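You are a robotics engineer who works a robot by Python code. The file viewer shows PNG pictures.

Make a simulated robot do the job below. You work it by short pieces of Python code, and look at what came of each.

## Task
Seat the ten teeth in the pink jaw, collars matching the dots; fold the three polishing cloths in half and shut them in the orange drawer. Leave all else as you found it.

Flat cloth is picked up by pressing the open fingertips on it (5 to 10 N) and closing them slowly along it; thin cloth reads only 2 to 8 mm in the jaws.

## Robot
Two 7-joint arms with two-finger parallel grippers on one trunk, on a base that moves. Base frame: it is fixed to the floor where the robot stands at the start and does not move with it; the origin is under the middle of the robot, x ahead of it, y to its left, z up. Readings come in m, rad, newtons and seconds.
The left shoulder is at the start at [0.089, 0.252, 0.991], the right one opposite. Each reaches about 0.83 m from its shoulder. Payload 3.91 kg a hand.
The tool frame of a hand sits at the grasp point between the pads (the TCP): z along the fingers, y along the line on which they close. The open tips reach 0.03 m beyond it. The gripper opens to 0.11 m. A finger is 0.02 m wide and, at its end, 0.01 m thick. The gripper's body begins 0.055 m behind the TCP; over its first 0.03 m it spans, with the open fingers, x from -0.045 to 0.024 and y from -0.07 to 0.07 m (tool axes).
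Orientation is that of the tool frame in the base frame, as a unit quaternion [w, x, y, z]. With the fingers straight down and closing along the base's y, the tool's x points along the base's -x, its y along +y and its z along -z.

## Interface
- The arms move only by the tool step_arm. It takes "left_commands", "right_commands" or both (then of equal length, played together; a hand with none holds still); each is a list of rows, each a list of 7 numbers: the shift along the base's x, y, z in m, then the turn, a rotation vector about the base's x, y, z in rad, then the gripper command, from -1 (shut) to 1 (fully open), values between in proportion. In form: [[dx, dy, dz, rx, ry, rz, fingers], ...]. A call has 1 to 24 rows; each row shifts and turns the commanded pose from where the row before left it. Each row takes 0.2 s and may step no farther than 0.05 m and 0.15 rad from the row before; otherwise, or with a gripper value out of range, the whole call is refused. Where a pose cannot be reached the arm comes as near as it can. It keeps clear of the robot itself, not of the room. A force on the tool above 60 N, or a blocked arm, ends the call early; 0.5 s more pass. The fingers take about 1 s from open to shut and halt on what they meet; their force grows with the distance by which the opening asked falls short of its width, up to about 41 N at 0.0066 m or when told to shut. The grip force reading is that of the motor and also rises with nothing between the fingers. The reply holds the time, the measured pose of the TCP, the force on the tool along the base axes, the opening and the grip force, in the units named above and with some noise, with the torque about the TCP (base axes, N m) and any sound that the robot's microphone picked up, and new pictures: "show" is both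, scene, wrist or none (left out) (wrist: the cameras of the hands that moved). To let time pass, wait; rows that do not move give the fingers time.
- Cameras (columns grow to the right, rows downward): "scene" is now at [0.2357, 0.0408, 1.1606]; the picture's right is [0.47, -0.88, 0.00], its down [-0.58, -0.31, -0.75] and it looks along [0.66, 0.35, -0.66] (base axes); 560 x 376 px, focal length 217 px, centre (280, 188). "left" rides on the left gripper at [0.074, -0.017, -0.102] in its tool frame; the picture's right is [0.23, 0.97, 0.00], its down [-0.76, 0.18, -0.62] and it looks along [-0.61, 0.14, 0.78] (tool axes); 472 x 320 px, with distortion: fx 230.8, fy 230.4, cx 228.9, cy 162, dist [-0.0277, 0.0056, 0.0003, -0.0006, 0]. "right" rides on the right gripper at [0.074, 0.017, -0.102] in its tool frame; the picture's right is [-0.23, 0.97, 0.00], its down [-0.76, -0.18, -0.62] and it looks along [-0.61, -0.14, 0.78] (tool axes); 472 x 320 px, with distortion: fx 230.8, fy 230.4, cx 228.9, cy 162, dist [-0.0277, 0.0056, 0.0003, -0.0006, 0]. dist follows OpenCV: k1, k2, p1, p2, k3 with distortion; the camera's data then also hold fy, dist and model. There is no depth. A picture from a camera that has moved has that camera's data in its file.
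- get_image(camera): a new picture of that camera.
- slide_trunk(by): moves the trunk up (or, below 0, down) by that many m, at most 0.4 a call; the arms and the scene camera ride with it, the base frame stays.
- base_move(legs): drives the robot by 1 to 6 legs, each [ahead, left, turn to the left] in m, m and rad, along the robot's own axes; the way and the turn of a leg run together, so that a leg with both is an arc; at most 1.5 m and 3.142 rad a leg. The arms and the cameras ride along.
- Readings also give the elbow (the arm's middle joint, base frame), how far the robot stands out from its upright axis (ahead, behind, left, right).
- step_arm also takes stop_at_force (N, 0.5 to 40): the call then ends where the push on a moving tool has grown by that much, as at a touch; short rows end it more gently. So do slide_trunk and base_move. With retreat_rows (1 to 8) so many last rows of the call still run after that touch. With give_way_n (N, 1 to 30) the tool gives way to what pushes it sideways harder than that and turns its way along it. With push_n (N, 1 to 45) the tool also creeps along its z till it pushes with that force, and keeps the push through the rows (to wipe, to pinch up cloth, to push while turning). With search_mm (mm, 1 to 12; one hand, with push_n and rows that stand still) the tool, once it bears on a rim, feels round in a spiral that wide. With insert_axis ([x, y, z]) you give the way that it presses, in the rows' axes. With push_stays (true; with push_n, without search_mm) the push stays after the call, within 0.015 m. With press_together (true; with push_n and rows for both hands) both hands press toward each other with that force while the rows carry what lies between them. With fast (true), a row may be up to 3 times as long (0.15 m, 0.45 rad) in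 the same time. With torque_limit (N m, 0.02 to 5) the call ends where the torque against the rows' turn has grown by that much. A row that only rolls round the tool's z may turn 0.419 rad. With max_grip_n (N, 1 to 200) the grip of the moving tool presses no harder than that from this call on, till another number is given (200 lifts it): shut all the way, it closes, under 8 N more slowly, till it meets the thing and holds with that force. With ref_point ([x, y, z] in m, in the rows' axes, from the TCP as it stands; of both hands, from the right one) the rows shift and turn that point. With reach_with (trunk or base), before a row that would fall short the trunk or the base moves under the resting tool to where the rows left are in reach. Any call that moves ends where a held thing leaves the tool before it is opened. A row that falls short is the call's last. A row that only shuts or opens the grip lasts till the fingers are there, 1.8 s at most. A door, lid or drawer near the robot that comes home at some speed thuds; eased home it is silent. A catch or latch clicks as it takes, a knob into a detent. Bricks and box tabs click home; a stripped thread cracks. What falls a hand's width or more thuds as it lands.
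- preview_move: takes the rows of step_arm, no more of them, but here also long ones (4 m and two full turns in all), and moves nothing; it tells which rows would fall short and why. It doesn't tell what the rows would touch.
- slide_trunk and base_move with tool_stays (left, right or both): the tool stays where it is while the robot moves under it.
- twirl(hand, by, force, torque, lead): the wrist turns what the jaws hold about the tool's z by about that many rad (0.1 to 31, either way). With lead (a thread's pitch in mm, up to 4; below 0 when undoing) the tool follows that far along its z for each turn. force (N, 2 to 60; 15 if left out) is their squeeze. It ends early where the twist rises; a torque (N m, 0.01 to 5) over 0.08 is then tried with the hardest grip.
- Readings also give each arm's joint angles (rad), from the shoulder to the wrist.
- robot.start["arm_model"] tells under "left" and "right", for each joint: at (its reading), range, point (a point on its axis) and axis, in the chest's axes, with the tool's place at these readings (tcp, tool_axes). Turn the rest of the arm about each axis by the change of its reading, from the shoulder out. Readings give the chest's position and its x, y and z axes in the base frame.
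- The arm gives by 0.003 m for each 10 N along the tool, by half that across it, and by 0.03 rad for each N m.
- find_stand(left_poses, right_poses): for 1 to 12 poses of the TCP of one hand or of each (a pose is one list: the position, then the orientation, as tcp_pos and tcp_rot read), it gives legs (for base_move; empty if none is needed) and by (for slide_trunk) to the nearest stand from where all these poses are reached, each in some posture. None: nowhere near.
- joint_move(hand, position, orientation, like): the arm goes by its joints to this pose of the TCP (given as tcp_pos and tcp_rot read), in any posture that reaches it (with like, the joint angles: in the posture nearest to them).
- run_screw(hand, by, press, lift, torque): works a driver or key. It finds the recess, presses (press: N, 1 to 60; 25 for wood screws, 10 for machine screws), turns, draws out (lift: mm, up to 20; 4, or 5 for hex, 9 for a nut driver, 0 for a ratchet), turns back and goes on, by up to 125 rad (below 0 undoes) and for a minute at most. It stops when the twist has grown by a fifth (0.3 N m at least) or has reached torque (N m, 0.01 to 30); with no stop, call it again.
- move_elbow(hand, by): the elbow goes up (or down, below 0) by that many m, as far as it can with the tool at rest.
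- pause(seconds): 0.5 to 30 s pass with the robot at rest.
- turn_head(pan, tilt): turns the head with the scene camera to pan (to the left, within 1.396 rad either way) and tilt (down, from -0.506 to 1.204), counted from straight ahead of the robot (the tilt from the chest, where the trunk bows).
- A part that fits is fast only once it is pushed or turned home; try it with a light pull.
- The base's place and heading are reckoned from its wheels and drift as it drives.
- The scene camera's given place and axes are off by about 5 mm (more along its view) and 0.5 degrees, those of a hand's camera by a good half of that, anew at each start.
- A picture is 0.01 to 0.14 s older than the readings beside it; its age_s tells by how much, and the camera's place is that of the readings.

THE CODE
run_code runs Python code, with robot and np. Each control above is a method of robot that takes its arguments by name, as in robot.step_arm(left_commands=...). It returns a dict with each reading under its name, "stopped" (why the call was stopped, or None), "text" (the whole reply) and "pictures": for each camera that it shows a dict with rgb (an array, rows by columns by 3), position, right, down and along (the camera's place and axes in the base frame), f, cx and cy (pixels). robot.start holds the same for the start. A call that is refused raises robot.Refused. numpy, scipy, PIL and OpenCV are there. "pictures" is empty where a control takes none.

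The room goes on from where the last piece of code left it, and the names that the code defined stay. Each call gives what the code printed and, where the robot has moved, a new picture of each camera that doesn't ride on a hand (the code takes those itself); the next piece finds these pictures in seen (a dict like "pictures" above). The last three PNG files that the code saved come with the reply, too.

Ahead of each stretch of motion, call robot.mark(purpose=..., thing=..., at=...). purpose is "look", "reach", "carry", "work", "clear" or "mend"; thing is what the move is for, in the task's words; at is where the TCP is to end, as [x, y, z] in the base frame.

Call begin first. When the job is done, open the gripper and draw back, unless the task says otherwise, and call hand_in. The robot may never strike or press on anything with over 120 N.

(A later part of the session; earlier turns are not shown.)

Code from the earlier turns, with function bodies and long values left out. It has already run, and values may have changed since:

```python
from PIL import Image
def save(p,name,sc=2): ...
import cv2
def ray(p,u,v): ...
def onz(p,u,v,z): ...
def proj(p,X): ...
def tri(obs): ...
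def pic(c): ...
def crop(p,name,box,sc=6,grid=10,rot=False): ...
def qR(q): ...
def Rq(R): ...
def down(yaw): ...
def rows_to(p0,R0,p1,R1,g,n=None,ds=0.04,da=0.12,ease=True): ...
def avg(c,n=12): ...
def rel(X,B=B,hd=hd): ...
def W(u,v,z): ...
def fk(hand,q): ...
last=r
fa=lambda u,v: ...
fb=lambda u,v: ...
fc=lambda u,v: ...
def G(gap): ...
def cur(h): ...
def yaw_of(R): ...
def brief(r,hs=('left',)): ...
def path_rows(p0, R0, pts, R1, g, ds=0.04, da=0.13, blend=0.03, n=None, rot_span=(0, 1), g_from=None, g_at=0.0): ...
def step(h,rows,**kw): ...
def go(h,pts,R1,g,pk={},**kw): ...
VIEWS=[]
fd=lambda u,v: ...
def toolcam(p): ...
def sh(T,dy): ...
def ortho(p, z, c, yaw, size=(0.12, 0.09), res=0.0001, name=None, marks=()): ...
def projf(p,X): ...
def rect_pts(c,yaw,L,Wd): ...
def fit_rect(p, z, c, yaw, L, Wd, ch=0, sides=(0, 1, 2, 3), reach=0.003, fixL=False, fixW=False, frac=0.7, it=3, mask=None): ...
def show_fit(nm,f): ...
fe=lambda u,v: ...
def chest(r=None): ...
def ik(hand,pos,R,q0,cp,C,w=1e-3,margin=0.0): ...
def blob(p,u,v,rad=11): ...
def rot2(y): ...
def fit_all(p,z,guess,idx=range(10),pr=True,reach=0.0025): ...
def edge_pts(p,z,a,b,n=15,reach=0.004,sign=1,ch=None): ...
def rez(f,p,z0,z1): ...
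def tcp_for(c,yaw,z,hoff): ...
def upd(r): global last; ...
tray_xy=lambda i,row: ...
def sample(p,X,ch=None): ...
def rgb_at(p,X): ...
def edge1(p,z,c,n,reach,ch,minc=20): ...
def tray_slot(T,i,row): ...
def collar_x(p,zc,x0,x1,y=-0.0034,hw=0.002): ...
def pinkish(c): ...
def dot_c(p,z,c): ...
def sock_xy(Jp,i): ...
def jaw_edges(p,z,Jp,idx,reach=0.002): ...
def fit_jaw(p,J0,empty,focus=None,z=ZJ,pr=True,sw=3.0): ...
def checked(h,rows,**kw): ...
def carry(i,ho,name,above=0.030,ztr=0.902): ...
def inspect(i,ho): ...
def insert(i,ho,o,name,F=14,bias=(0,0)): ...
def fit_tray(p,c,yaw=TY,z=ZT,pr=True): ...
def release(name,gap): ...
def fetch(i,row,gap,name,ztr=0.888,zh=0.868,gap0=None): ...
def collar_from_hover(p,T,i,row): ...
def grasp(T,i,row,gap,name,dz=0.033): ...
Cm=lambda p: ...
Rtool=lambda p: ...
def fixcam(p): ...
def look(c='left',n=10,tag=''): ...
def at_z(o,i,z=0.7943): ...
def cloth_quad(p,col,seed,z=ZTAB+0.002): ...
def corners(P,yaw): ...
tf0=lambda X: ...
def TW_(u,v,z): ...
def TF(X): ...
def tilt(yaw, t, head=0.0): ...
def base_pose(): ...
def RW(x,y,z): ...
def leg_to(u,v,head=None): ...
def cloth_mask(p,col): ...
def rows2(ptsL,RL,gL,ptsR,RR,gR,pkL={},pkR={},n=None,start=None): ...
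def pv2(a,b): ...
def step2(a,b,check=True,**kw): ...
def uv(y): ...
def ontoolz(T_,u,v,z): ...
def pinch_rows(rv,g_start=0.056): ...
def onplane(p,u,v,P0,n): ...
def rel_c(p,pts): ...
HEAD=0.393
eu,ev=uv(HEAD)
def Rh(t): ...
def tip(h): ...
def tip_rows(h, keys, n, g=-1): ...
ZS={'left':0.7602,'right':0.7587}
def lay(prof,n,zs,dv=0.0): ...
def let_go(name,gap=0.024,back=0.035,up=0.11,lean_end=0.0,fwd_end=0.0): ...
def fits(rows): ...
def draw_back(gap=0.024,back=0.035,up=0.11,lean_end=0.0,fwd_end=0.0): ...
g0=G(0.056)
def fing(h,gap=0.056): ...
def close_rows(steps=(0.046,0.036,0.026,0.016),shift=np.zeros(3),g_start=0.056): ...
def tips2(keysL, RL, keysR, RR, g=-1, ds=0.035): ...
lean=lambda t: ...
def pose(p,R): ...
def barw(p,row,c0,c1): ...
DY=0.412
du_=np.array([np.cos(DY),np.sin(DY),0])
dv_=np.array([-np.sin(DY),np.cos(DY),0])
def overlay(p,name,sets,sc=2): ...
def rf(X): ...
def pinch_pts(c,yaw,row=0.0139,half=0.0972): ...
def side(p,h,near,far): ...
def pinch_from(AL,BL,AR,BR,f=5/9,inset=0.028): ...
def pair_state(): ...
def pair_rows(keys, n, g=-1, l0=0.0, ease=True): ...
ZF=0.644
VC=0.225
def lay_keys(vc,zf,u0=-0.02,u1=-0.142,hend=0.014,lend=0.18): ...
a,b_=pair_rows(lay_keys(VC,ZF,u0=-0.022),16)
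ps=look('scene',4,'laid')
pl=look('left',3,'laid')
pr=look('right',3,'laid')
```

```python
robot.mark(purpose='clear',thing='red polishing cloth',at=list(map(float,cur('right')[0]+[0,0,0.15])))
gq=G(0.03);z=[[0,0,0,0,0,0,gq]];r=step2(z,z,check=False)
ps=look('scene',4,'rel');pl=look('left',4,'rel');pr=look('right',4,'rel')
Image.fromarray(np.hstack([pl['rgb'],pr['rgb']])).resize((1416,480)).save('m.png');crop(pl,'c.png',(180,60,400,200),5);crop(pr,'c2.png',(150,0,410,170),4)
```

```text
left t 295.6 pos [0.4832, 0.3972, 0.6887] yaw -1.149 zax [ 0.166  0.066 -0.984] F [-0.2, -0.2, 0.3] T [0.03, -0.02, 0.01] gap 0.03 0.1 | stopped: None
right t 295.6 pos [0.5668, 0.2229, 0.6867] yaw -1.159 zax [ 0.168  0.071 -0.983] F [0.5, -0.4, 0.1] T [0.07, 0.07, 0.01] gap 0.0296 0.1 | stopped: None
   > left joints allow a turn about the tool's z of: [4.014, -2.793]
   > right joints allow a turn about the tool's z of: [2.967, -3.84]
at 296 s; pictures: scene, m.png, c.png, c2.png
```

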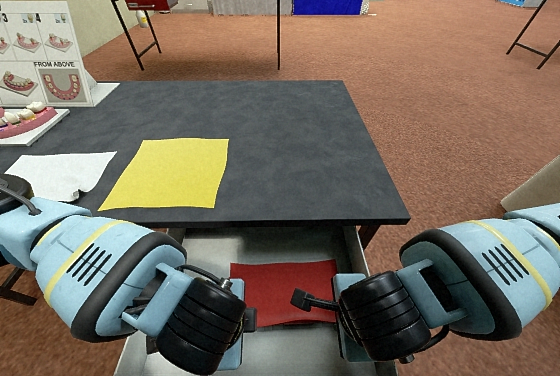

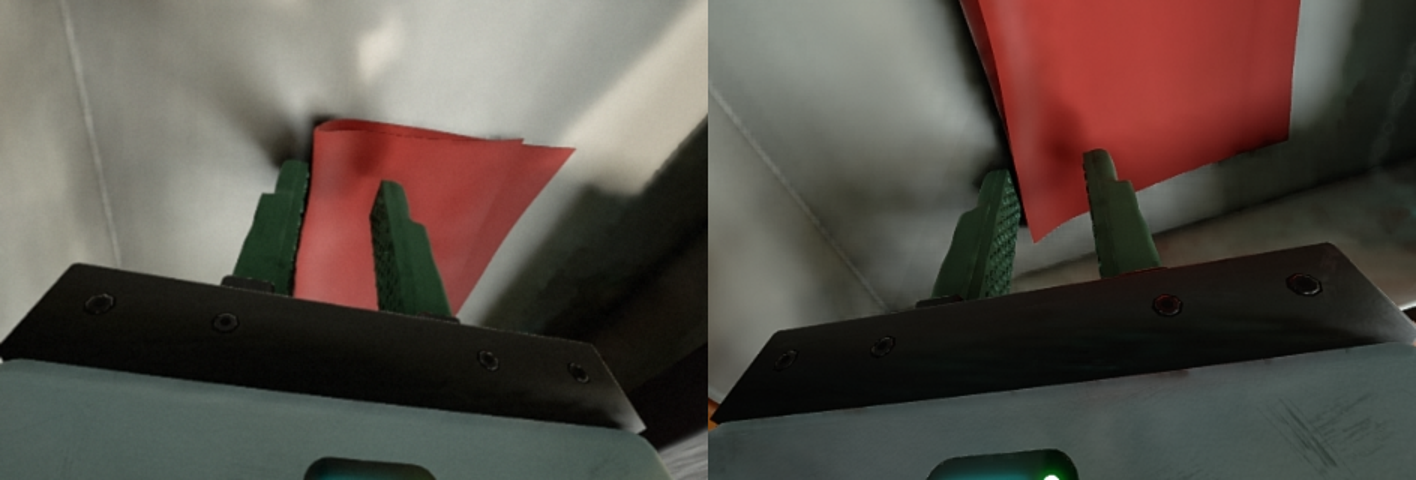

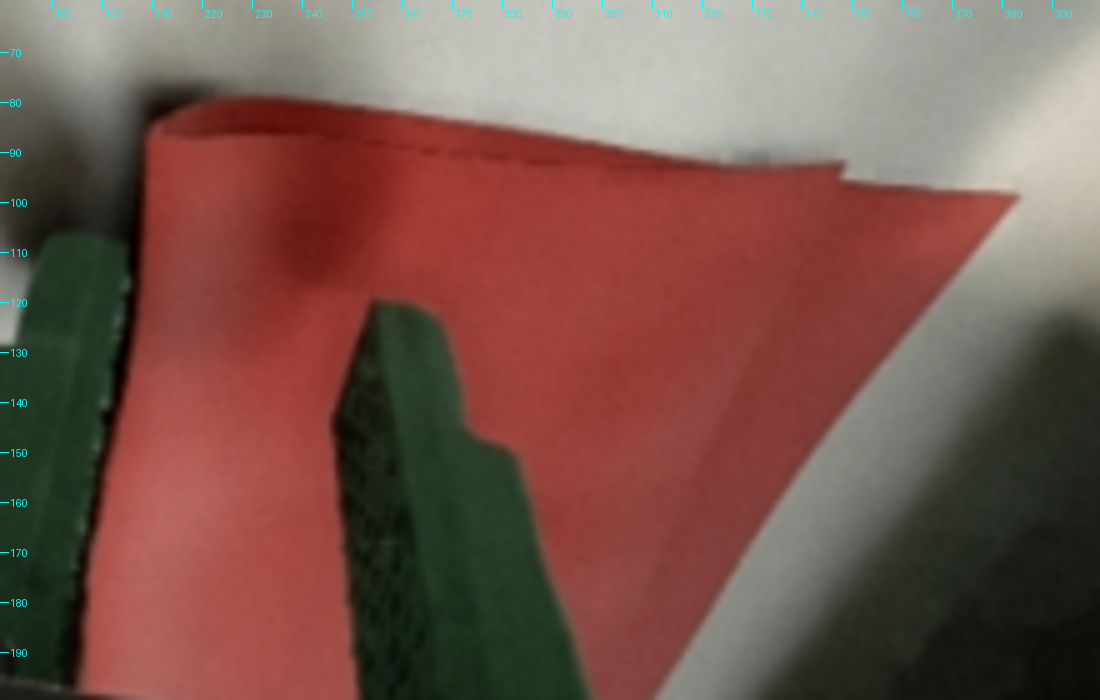

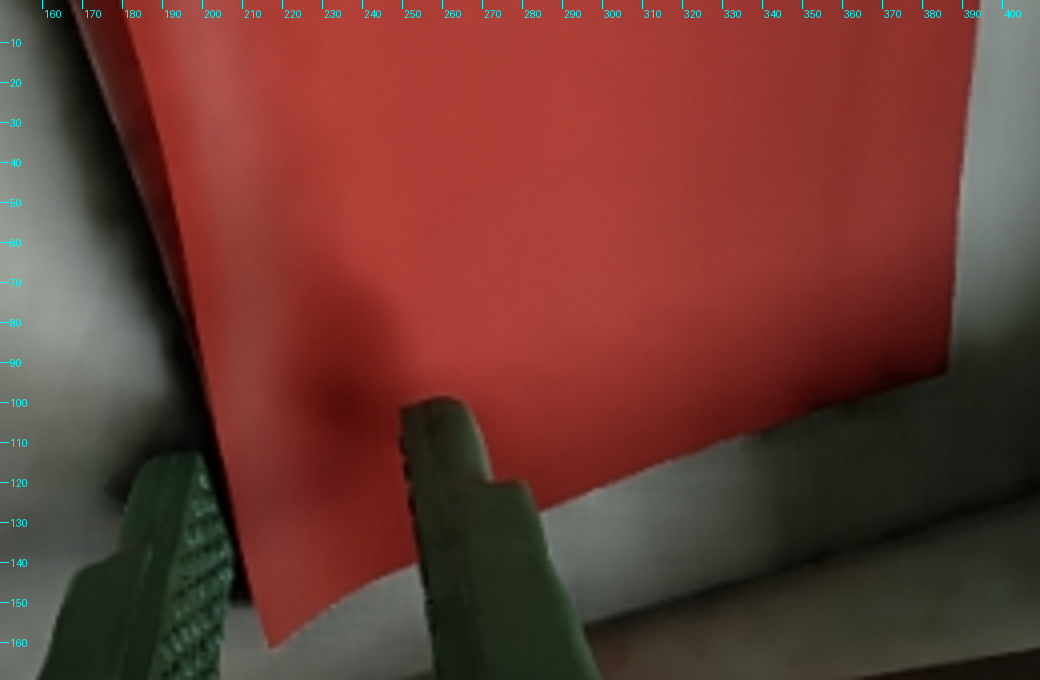

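```python
for z in(0.646,0.650):
    print(z,'top corner',TF(onz(pl,349,92,z)).round(4),'bottom corner',TF(onz(pl,383.5,98.5,z)).round(4),'right bottom corner',TF(onz(pr,386.5,92.5,z)).round(4))
print(TF(tip('left')),TF(tip('right')))
# profile of the left side edge, on the vertical plane through it
Pb=onz(pl,383.5,98.5,0.645)
for px in[(383.5,98.5),(349,92),(320,92.5),(290,92),(260,88.5),(240,86.5),(220,86.5),(209,86),(220,80),(232,79),(260,82),(290,87)]:
    print(px,TF(onplane(pl,*px,Pb,dv_)).round(4))
im=ortho(pr,0.648,tip('right')+0.06*du_+0.03*dv_,DY,size=(0.14,0.2),res=0.0003);g=im[...,0];g=np.clip((g-cv2.GaussianBlur(g,(0,0),14))*14+128,0,255).astype(np.uint8)
im2=ortho(pl,0.648,tip('left')+0.06*du_-0.02*dv_,DY,size=(0.14,0.2),res=0.0003);g2=im2[...,0];g2=np.clip((g2-cv2.GaussianBlur(g2,(0,0),14))*14+128,0,255).astype(np.uint8)
Image.fromarray(np.hstack([g2,g])).save('o.png')
```

```text
0.646 top corner [-0.0642  0.3554  0.646 ] bottom corner [-0.0314  0.3564  0.646 ] right bottom corner [-0.0151  0.1147  0.646 ]
0.65 top corner [-0.0679  0.3565  0.65  ] bottom corner [-0.036   0.3575  0.65  ] right bottom corner [-0.0187  0.1172  0.65  ]
[-0.1469  0.3215  0.6592] [-0.1367  0.1285  0.6572]
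(383.5, 98.5) [-0.0303  0.3561  0.645 ]
(349, 92) [-0.0645  0.3555  0.6463]
(320, 92.5) [-0.0967  0.3549  0.6593]
(290, 92) [-0.1221  0.3545  0.6681]
(260, 88.5) [-0.1416  0.3542  0.6709]
(240, 86.5) [-0.1535  0.354   0.6731]
(220, 86.5) [-0.1648  0.3538  0.6776]
(209, 86) [-0.1705  0.3537  0.6792]
(220, 80) [-0.1635  0.3538  0.6687]
(232, 79) [-0.1561  0.3539  0.664 ]
(260, 82) [-0.1385  0.3542  0.6606]
(290, 87) [-0.1185  0.3546  0.6596]
at 296 s; pictures: o.png
```

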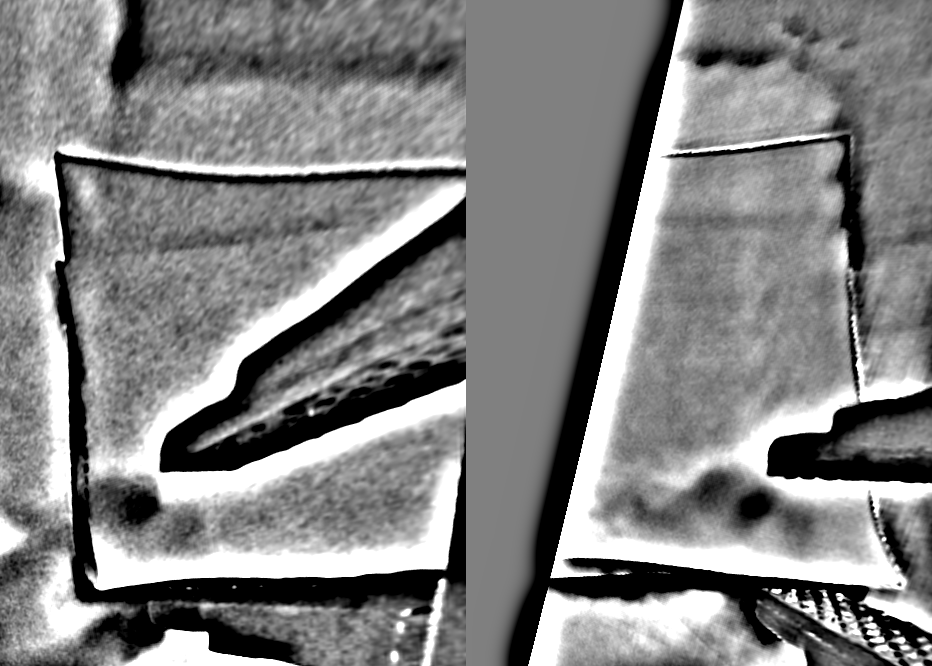

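```python
m,yaw=pair_state()
def even_approach(du,zf,l=0.18,n=9):
    m,yaw=pair_state()
    keys=[(m+[0,0,0.025],DY,l),(m+[0,0,0.038]+0.3*du*du_,DY,l),(np.r_[(m+0.85*du*du_)[:2],zf+0.036],DY,l),(np.r_[(m+du*du_)[:2],zf+0.012],DY,l)]
    a,b=pair_rows(keys,n,g=-1,l0=l)
    for i in range(3): a[i][6]=b[i][6]=G(0.03)
    return a,b
a,b_=even_approach(0.06,ZF)
robot.mark(purpose='work',thing='red polishing cloth',at=list(map(float,cur('right')[0]+0.085*du_-[0,0,0.01])))
r=step2(a,b_)
pl0=look('left',3,'ev0');pr0=look('right',3,'ev0')
rows=[[0,0,0,0,0,0,-1]]*4+[[*map(float,x*du_),0,0,0,-1] for x in(0.003,0.005,0.005,0.005,0.004,0.002)]
r=step2(rows,rows,check=False,push_n=3)
pl=look('left',4,'ev1');pr=look('right',4,'ev1')
Image.fromarray(np.vstack([np.hstack([pl0['rgb'],pr0['rgb']]),np.hstack([pl['rgb'],pr['rgb']])])).resize((1416,960)).save('m.png');print(TF(tip('left')),TF(tip('right')))
```

```text
left t 298.0 pos [0.5396, 0.4213, 0.6859] yaw -1.168 zax [ 0.164  0.071 -0.984] F [0.1, -0.2, 0.0] T [0.03, 0.02, 0.01] gap 0.0 32.2 | stopped: None
right t 298.0 pos [0.6218, 0.246, 0.685] yaw -1.159 zax [ 0.162  0.07  -0.984] F [0.2, -0.3, 0.4] T [0.03, 0.03, 0.02] gap 0.0 32.0 | stopped: None
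   > left joints allow a turn about the tool's z of: [3.665, -3.142]
   > right joints allow a turn about the tool's z of: [3.316, -3.491]
left t 300.4 pos [0.5628, 0.4315, 0.6783] yaw -1.168 zax [ 0.164  0.071 -0.984] F [-0.1, -0.6, 2.0] T [0.07, 0.08, 0.02] gap 0.0 31.8 | stopped: None
right t 300.4 pos [0.6442, 0.2556, 0.678] yaw -1.159 zax [ 0.164  0.069 -0.984] F [0.0, -0.6, 3.3] T [0.0, 0.1, 0.01] gap 0.0 31.9 | stopped: None
   > left joints allow a turn about the tool's z of: [3.491, -3.316]
   > right joints allow a turn about the tool's z of: [3.491, -3.491]
[-0.0603  0.3227  0.6488] [-0.0528  0.1289  0.6485]
at 300 s; pictures: scene, m.png
```

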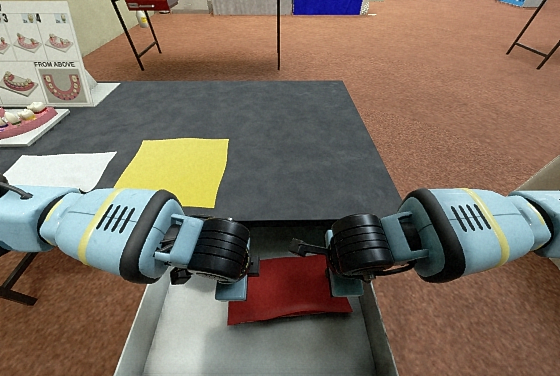

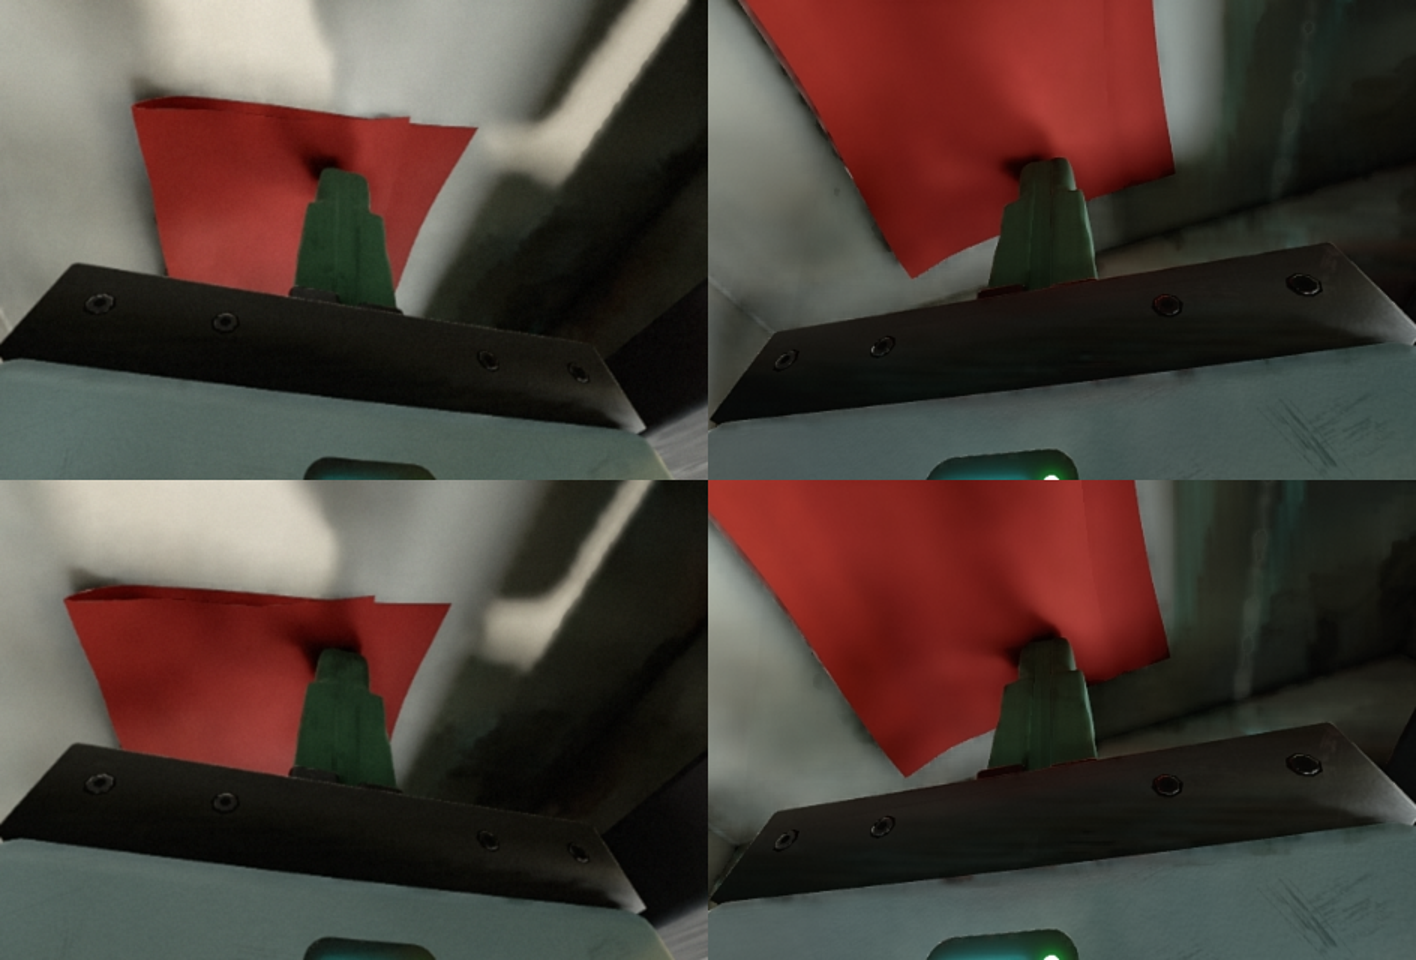

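```python
print('top',TF(onz(pl,374/1.5,116/1.5,0.649)).round(4),'bottom',TF(onz(pl,451/1.5,123/1.5,0.647)).round(4),'crest',TF(onz(pl,65/1.5,120/1.5,0.655)).round(4))
idx=[i for i in range(82,103) if VIEWS[i]['tcp'] is not None];print(idx)
ims=[VIEWS[i]['rgb'].copy() for i in idx[:12]]
for k,i in enumerate(idx[:12]): cv2.putText(ims[k],str(i),(5,300),0,0.9,(0,255,255),2)
while len(ims)%3: ims.append(ims[0]*0)
Image.fromarray(np.vstack([np.hstack(ims[i:i+3]) for i in range(0,len(ims),3)])).save('m.png')
crop(VIEWS[131],'c.png',(125,65,215,135),10)
```

```text
top [-0.058   0.3563  0.649 ] bottom [-0.0243  0.3587  0.647 ] crest [-0.1594  0.3399  0.655 ]
[82, 83, 84, 85, 86, 87, 89, 90, 92, 93, 94, 98, 99, 101, 102]
at 300 s; pictures: m.png, c.png
```

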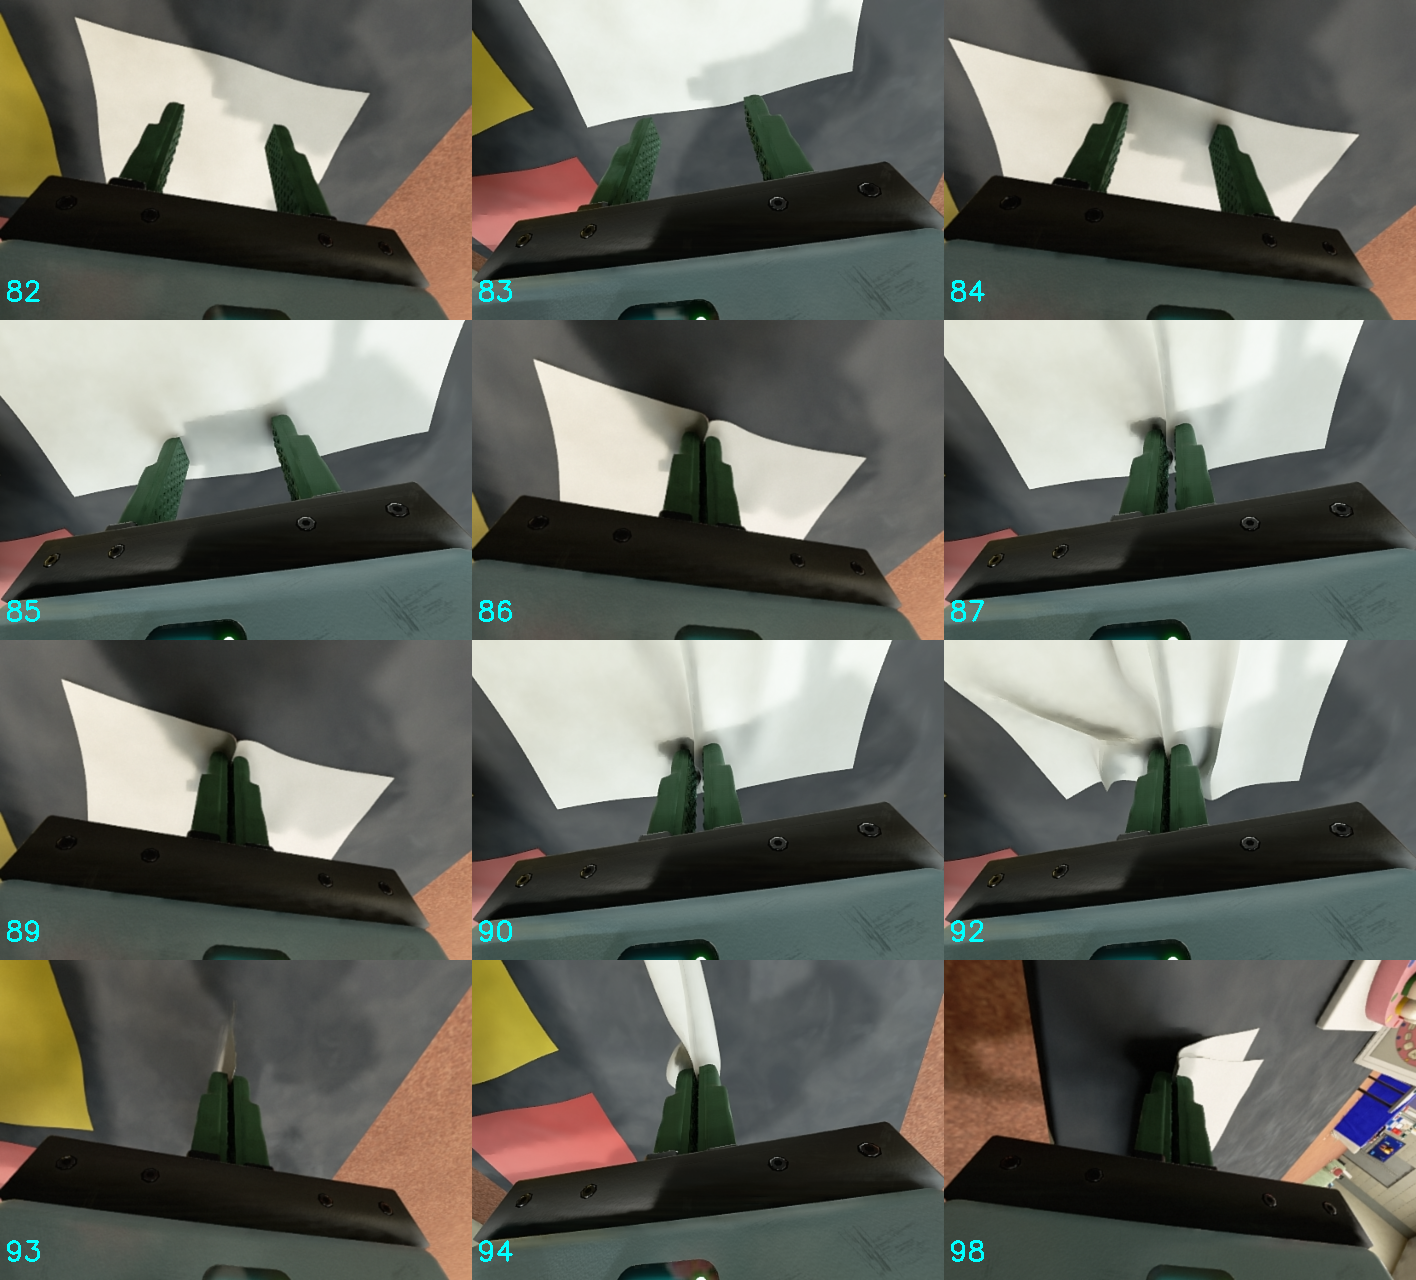

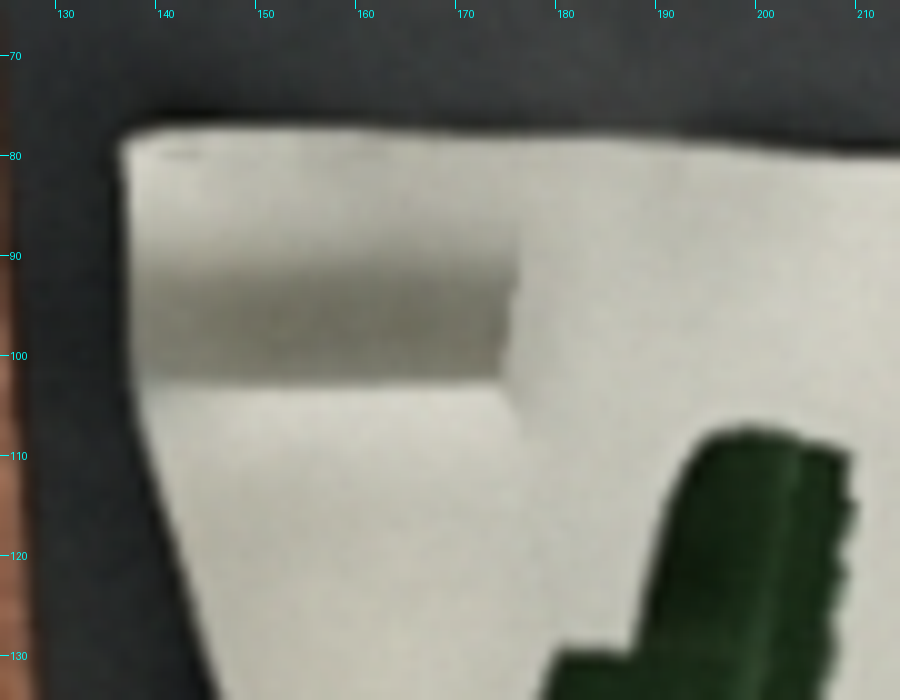

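```python
v=[x for x in VIEWS if x['tag']=='rel' and x['tcp'] is None][-1]
Y=[onz(v,x/2-.25,y/2-.25,0.761) for x,y in[(286,280),(457,278),(429,416),(196,421)]];print([TF(y)[:2].round(4) for y in Y])
cY=np.mean(Y,0)-0.005*eu;e=(Y[0]-Y[3])+(Y[1]-Y[2]);yY=np.arctan2(e[1],e[0]);print(TF(cY),yY)
cp,C=chest();b,h=base_pose()
def reach_test(u,v,pts):
    sh=np.r_[b-TW_(u,v,0)[:2],0]
    for hand in('left','right'):
        q=np.array(last[hand+'_joint angles']);out=[]
        for P,R in pts[hand]:
            q,e,el=ik(hand,P+sh,R,q,cp,C);out.append((round(float(q[3]),2),round(e,3)))
        print(u,v,hand,out)
PP,RP=pinch_pts(cY,yY,row=-0.0139)
def ptsfor(vc): return {hd:[(TW_(-0.15,vc+s*0.097,0.69),Rh(0.18)),(TW_(-0.02,vc+s*0.097,0.92),Rh(0)),(PP[hd]+[0,0,0.79],RP),(PP[hd]+[0,0,0.93],RP)] for hd,s in(('left',1),('right',-1))}
for u,v_ in((-0.48,0.40),(-0.50,0.40),(-0.51,0.42)): reach_test(u,v_,ptsfor(0.335))
```

```text
[array([0.3011, 0.6479]), array([0.3055, 0.3938]), array([0.0506, 0.3853]), array([0.0443, 0.6405])]
[0.1704 0.5169 0.761 ] 0.42590801872810613
-0.48 0.4 left [(2.28, 0.0), (1.8, 0.0), (1.3, 0.0), (1.21, 0.0)]
-0.48 0.4 right [(2.51, 0.009), (2.0, 0.0), (0.83, 0.0), (0.69, 0.0)]
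-0.5 0.4 left [(2.23, 0.0), (1.73, 0.0), (1.17, 0.0), (1.08, 0.0)]
-0.5 0.4 right [(2.46, 0.0), (1.92, 0.0), (0.61, 0.0), (0.35, 0.0)]
-0.51 0.42 left [(2.16, 0.0), (1.65, 0.0), (1.09, 0.0), (0.99, 0.0)]
-0.51 0.42 right [(2.46, 0.0), (1.9, 0.0), (0.6, 0.0), (0.31, 0.0)]
at 300 s; pictures: none, as the robot has not moved
```

```python
goal=TW_(-0.483,0.388,0)[:2];shift=np.r_[goal-b,0]
K={}
for hd in('left','right'):
    p0,R0=cur(hd);zt=R0.apply([0,0,1]);t=PP[hd]-shift+[0,0,0.885]-0.02*eu
    k1=p0-0.06*zt;K[hd]=[k1,np.r_[(k1+0.01*eu)[:2],0.86],t]
pk=dict(rot_span=(0.25,0.9),g_from=-1,g_at=0.2,blend=0.07,ds=0.045)
a,b_=rows2(K['left'],RP,g0,K['right'],RP,g0,pkL=pk,pkR=pk);print(len(a),pv2(a,b_))
pp=cur('right')[0]+np.cumsum(np.array(b_)[:,:3],0);print(np.round([TF(x) for x in pp],3))
```

```text
12 every row is in reach
[[-0.061  0.129  0.694]
 [-0.064  0.129  0.726]
 [-0.065  0.129  0.766]
 [-0.063  0.129  0.806]
 [-0.049  0.137  0.842]
 [-0.02   0.155  0.863]
 [ 0.013  0.177  0.869]
 [ 0.046  0.199  0.873]
 [ 0.079  0.221  0.877]
 [ 0.113  0.244  0.881]
 [ 0.136  0.259  0.884]
 [ 0.146  0.266  0.885]]
at 300 s; pictures: scene
```

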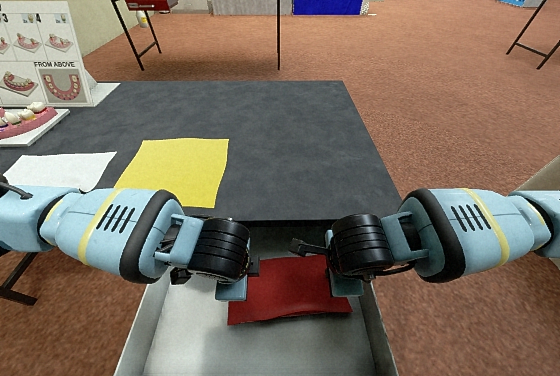

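```python
robot.mark(purpose='reach',thing='yellow polishing cloth',at=list(map(float,PP['right']+[0,0,0.79])))
r=step2(a,b_)
psr=look('scene',6,'red_in')
leg=leg_to(-0.483,0.388,HEAD);print(leg)
r=upd(robot.base_move(legs=[leg]));brief(r,('left','right'))
b,h=base_pose();print(TF(np.r_[b,0]),h)
ps=look('scene',6,'yel');pl=look('left',5,'yel');pr=look('right',5,'yel');save(pl,'l.png');save(pr,'r.png')
ortho(psr,0.648,TW_(-0.08,0.24,0),DY,size=(0.36,0.24),res=0.0004,name='o.png')
```

```text
left t 303.9 pos [0.6993, 0.6454, 0.8837] yaw -1.145 zax [ 0.001  0.002 -1.   ] F [0.2, -0.1, 0.2] T [0.02, 0.04, 0.0] gap 0.0562 0.1 | stopped: None
right t 303.9 pos [0.779, 0.4608, 0.8837] yaw -1.143 zax [ 0.  0. -1.] F [0.4, -0.2, 0.4] T [0.04, 0.04, 0.0] gap 0.0562 0.1 | stopped: None
   > left joints allow a turn about the tool's z of: [2.094, -3.665]
   > right joints allow a turn about the tool's z of: [3.665, -2.269]
[-0.006602566734822707, 0.1477656305312151, -0.0003757033661185849]
left t 306.0 pos [0.6381, 0.7774, 0.8838] yaw -1.146 zax [ 0.001  0.002 -1.   ] F [0.0, -0.1, 0.1] T [0.01, 0.01, 0.01] gap 0.0562 0.1 | stopped: None
right t 306.0 pos [0.718, 0.5927, 0.8843] yaw -1.146 zax [ 0.  0. -1.] F [0.3, -0.5, 0.0] T [0.07, 0.04, 0.01] gap 0.0562 0.0 | stopped: None
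[-0.4798  0.3883  0.    ] 0.3918526440151643
at 306 s; pictures: scene, l.png, r.png, o.png
```

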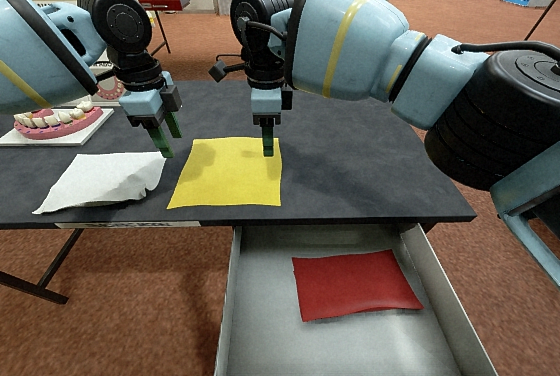

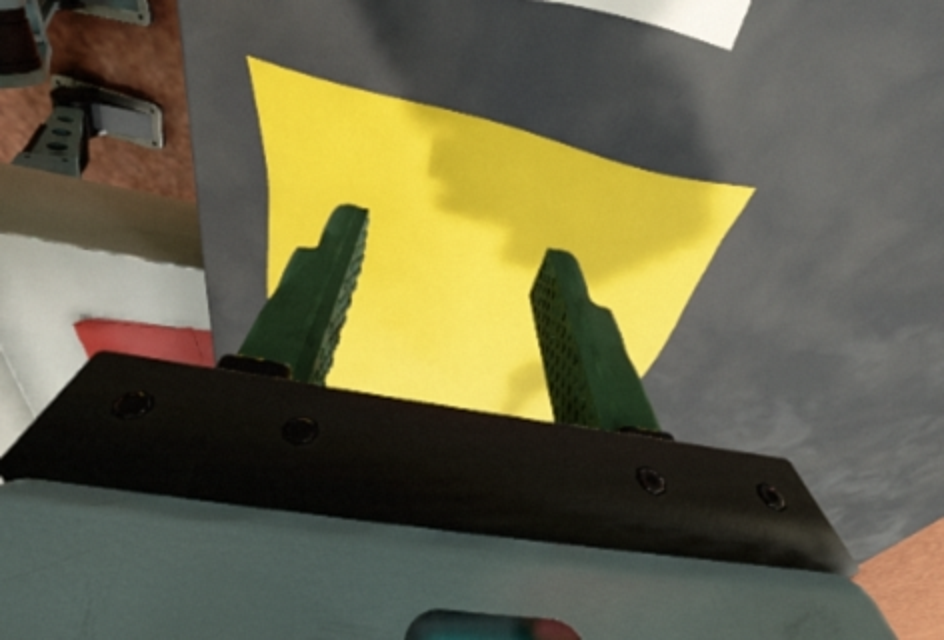

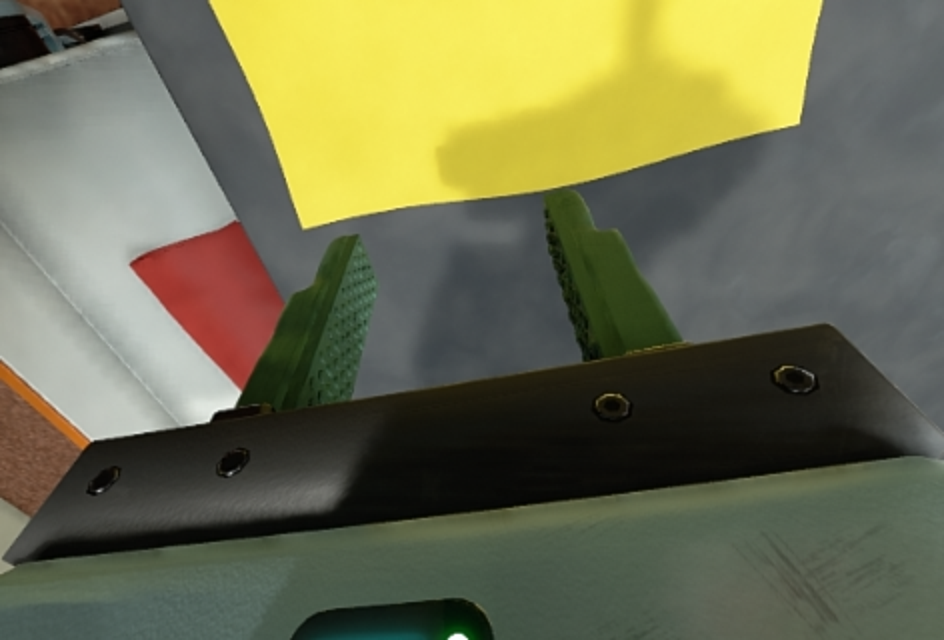

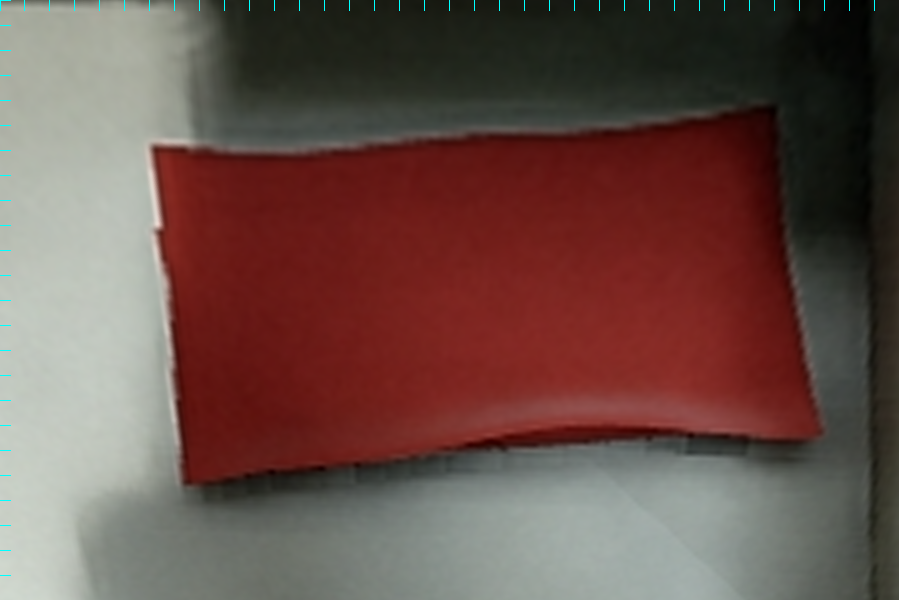

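```python
AL,BL=side(pl,'left',(247/2-.25,55/2-.25),(756/2-.25,188/2-.25))
AR,BR=side(pr,'right',(302/2-.25,230/2-.25),(800/2-.25,124/2-.25))
PP,RP,FF,yw=pinch_from(AL,BL,AR,BR,f=4/9);print(yw,{h:TF(PP[h]).round(4) for h in PP},[TF(cur(h)[0]).round(4) for h in PP])
ortho(pl,ZS['left']+.001,FF['left']-0.03*ev+0.014*eu,yw,size=(0.2,0.3),res=0.0004,name='ol.png',marks=[FF['left'],AL,BL])
ortho(pr,ZS['right']+.001,FF['right']+0.03*ev+0.014*eu,yw,size=(0.2,0.3),res=0.0004,name='or.png',marks=[FF['right'],AR,BR])
Image.fromarray(np.hstack([np.array(Image.open(n)) for n in('ol.png','or.png')])).save('m.png')
import os;os.remove('ol.png');os.remove('or.png')
```

```text
left near [0.0371 0.6329 0.7612] far [0.2864 0.6376 0.7612] len 0.2494 yaw 0.414
right near [0.0484 0.3906 0.7597] far [0.3015 0.3968 0.7597] len 0.2531 yaw 0.419
0.41661101117627286 {'left': array([0.1515, 0.6078, 0.    ]), 'right': array([0.1604, 0.4157, 0.    ])} [array([0.137 , 0.6129, 0.8838]), array([0.1397, 0.4117, 0.8843])]
at 306 s; pictures: m.png
```

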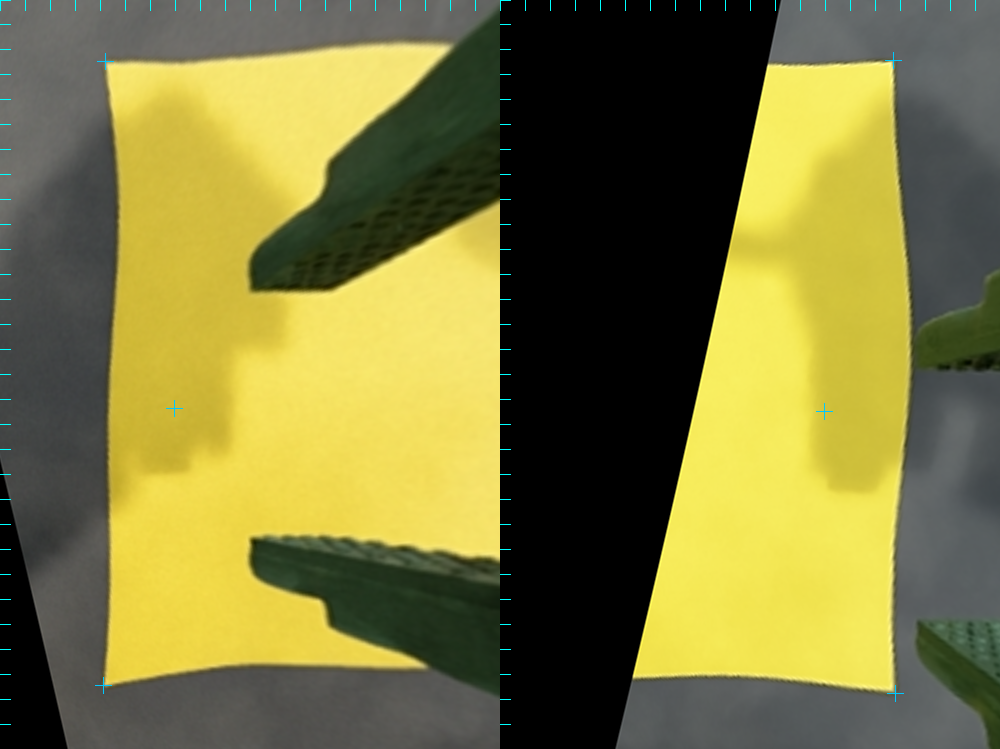

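```python
e1=np.array([np.cos(yw),np.sin(yw),0]);e2=np.array([-np.sin(yw),np.cos(yw),0])
TL=PP['left']+0.002*e1-0.002*e2+[0,0,0.797];TR=PP['right']+0.0015*e1-0.005*e2+[0,0,0.796]
a,b_=rows2([TL+[0,0,0.03],TL],RP,g0,[TR+[0,0,0.03],TR],RP,g0,pkL=dict(ds=0.03),pkR=dict(ds=0.03))
robot.mark(purpose='reach',thing='yellow polishing cloth',at=list(map(float,TR)))
r=step2(a,b_)
robot.mark(purpose='work',thing='yellow polishing cloth',at=list(map(float,TR-[0,0,0.007])))
rows=[[0,0,0,0,0,0,g0]]*5+close_rows()
r=step2(rows,rows,check=False,push_n=7)
pl1=look('left',3,'yel1');pr1=look('right',3,'yel1');ps=look('scene',5,'yel1')
Image.fromarray(np.hstack([pl1['rgb'],pr1['rgb']])).resize((1416,480)).save('m.png')
ortho(ps,0.761,cY,yw,size=(0.36,0.32),res=0.0005,name='o.png',marks=[AL,BL,AR,BR])
```

```text
left t 308.0 pos [0.6554, 0.7781, 0.7972] yaw -1.155 zax [-0.002  0.001 -1.   ] F [0.2, 0.0, 0.5] T [0.0, 0.04, 0.01] gap 0.0562 0.1 | stopped: None
right t 308.0 pos [0.7398, 0.6007, 0.797] yaw -1.153 zax [-0.004 -0.002 -1.   ] F [0.1, -0.2, 0.3] T [0.03, 0.01, 0.0] gap 0.0562 0.1 | stopped: None
   > left joints allow a turn about the tool's z of: [2.094, -3.84]
   > right joints allow a turn about the tool's z of: [3.665, -2.094]
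left t 313.0 pos [0.6562, 0.7778, 0.7901] yaw -1.159 zax [ 0.003  0.001 -1.   ] F [0.4, 0.9, 6.9] T [0.03, 0.03, 0.0] gap 0.0019 41.0 | stopped: None
right t 313.0 pos [0.7379, 0.6006, 0.7886] yaw -1.153 zax [-0.006 -0.001 -1.   ] F [-3.8, -2.1, 7.6] T [-0.11, 0.08, -0.04] gap 0.0019 41.0 | stopped: None
   > left joints allow a turn about the tool's z of: [2.094, -3.84]
   > right joints allow a turn about the tool's z of: [3.665, -2.094]
at 313 s; pictures: scene, m.png, o.png
```

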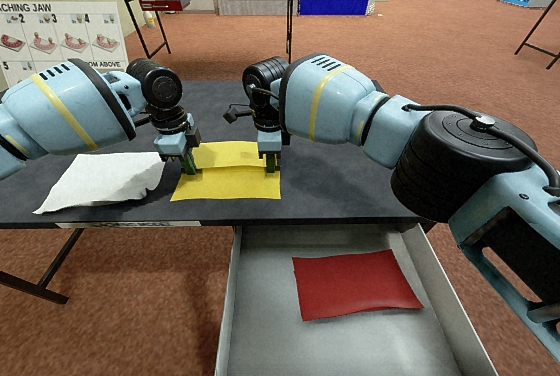

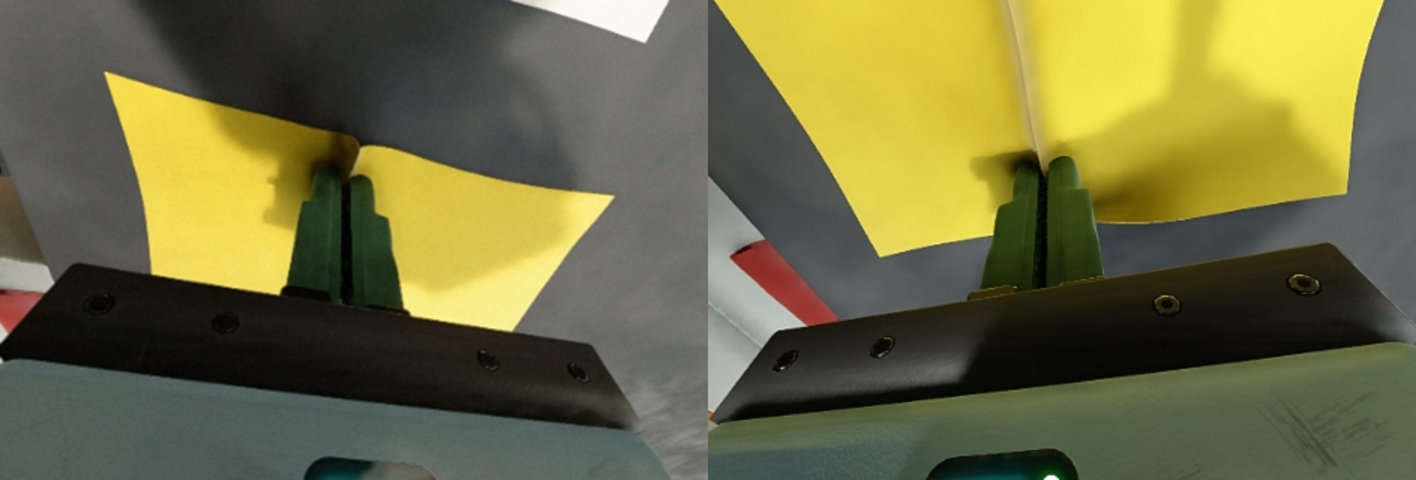

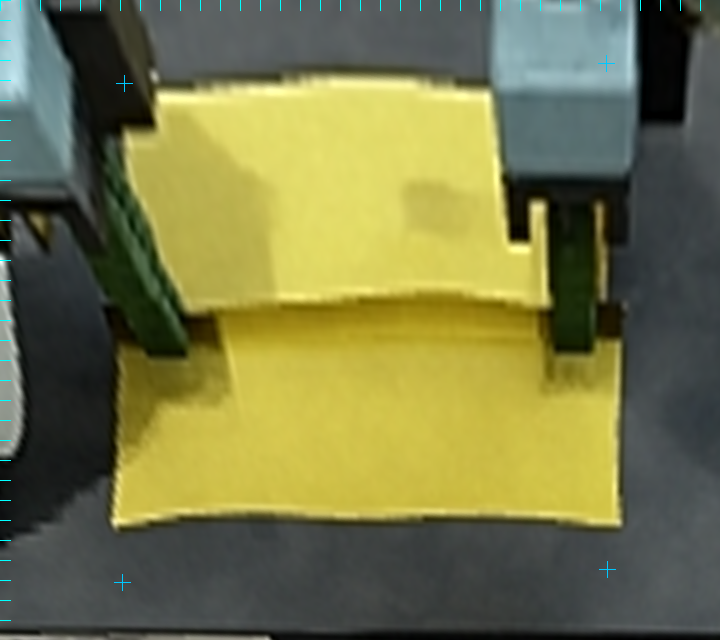

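```python
A1,B1=side(pl1,'left',(104/1.5,71/1.5),(614/1.5,196/1.5));A2,B2=side(pr1,'right',(171/1.5,257/1.5),(639/1.5,193/1.5))
print('draw-in',[float(round((x-y)@e1,4)) for x,y in((A1,AL),(B1,BL),(A2,AR),(B2,BR))])
m,yaw=pair_state();VC=0.342
k1=[(m+[0,0,0.07],yaw,0),(m+[0,0,0.135]-0.015*eu-0.005*ev,yaw,0),(TW_(0.06,0.42,0.92),DY,0),(TW_(-0.012,VC+0.005,0.895),DY,0),(TW_(-0.024,VC,0.815),DY,0)]
print(pv2(*pair_rows(k1+lay_keys(VC,ZF+0.004,u0=-0.02,u1=-0.14,hend=0.02),24)))
robot.mark(purpose='carry',thing='yellow polishing cloth',at=list(map(float,TW_(-0.145,VC-0.097,ZF+0.054))))
a,b_=pair_rows(k1,19);r=step2(a,b_)
ps=look('scene',4,'hang');pl=look('left',3,'hang');pr=look('right',3,'hang');save(ps,'s.png')
Image.fromarray(np.hstack([pl['rgb'],pr['rgb']])).resize((1416,480)).save('m.png');print(TF(tip('left')),TF(tip('right')))
```

```text
left near [0.059  0.6331 0.7612] far [0.2694 0.6335 0.7612] len 0.2104 yaw 0.397
right near [0.0672 0.3926 0.7597] far [0.288  0.3853 0.7597] len 0.2209 yaw 0.362
draw-in [0.0219, -0.0171, 0.0188, -0.0137]
every row is in reach
left t 317.3 pos [0.5531, 0.5547, 0.8417] yaw -1.150 zax [-0.006  0.002 -1.   ] F [-0.1, 0.2, 0.2] T [-0.04, 0.0, 0.01] gap 0.0019 40.9 | stopped: None
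right t 317.3 pos [0.6357, 0.3771, 0.8409] yaw -1.162 zax [ 0.006 -0.002 -1.   ] F [0.1, -0.1, 0.4] T [0.03, 0.0, 0.0] gap 0.0019 40.9 | stopped: None
   > left joints allow a turn about the tool's z of: [2.967, -2.967]
   > right joints allow a turn about the tool's z of: [3.142, -2.618]
[-0.0273  0.4402  0.8117] [-0.0191  0.2442  0.8109]
at 318 s; pictures: scene, s.png, m.png
```

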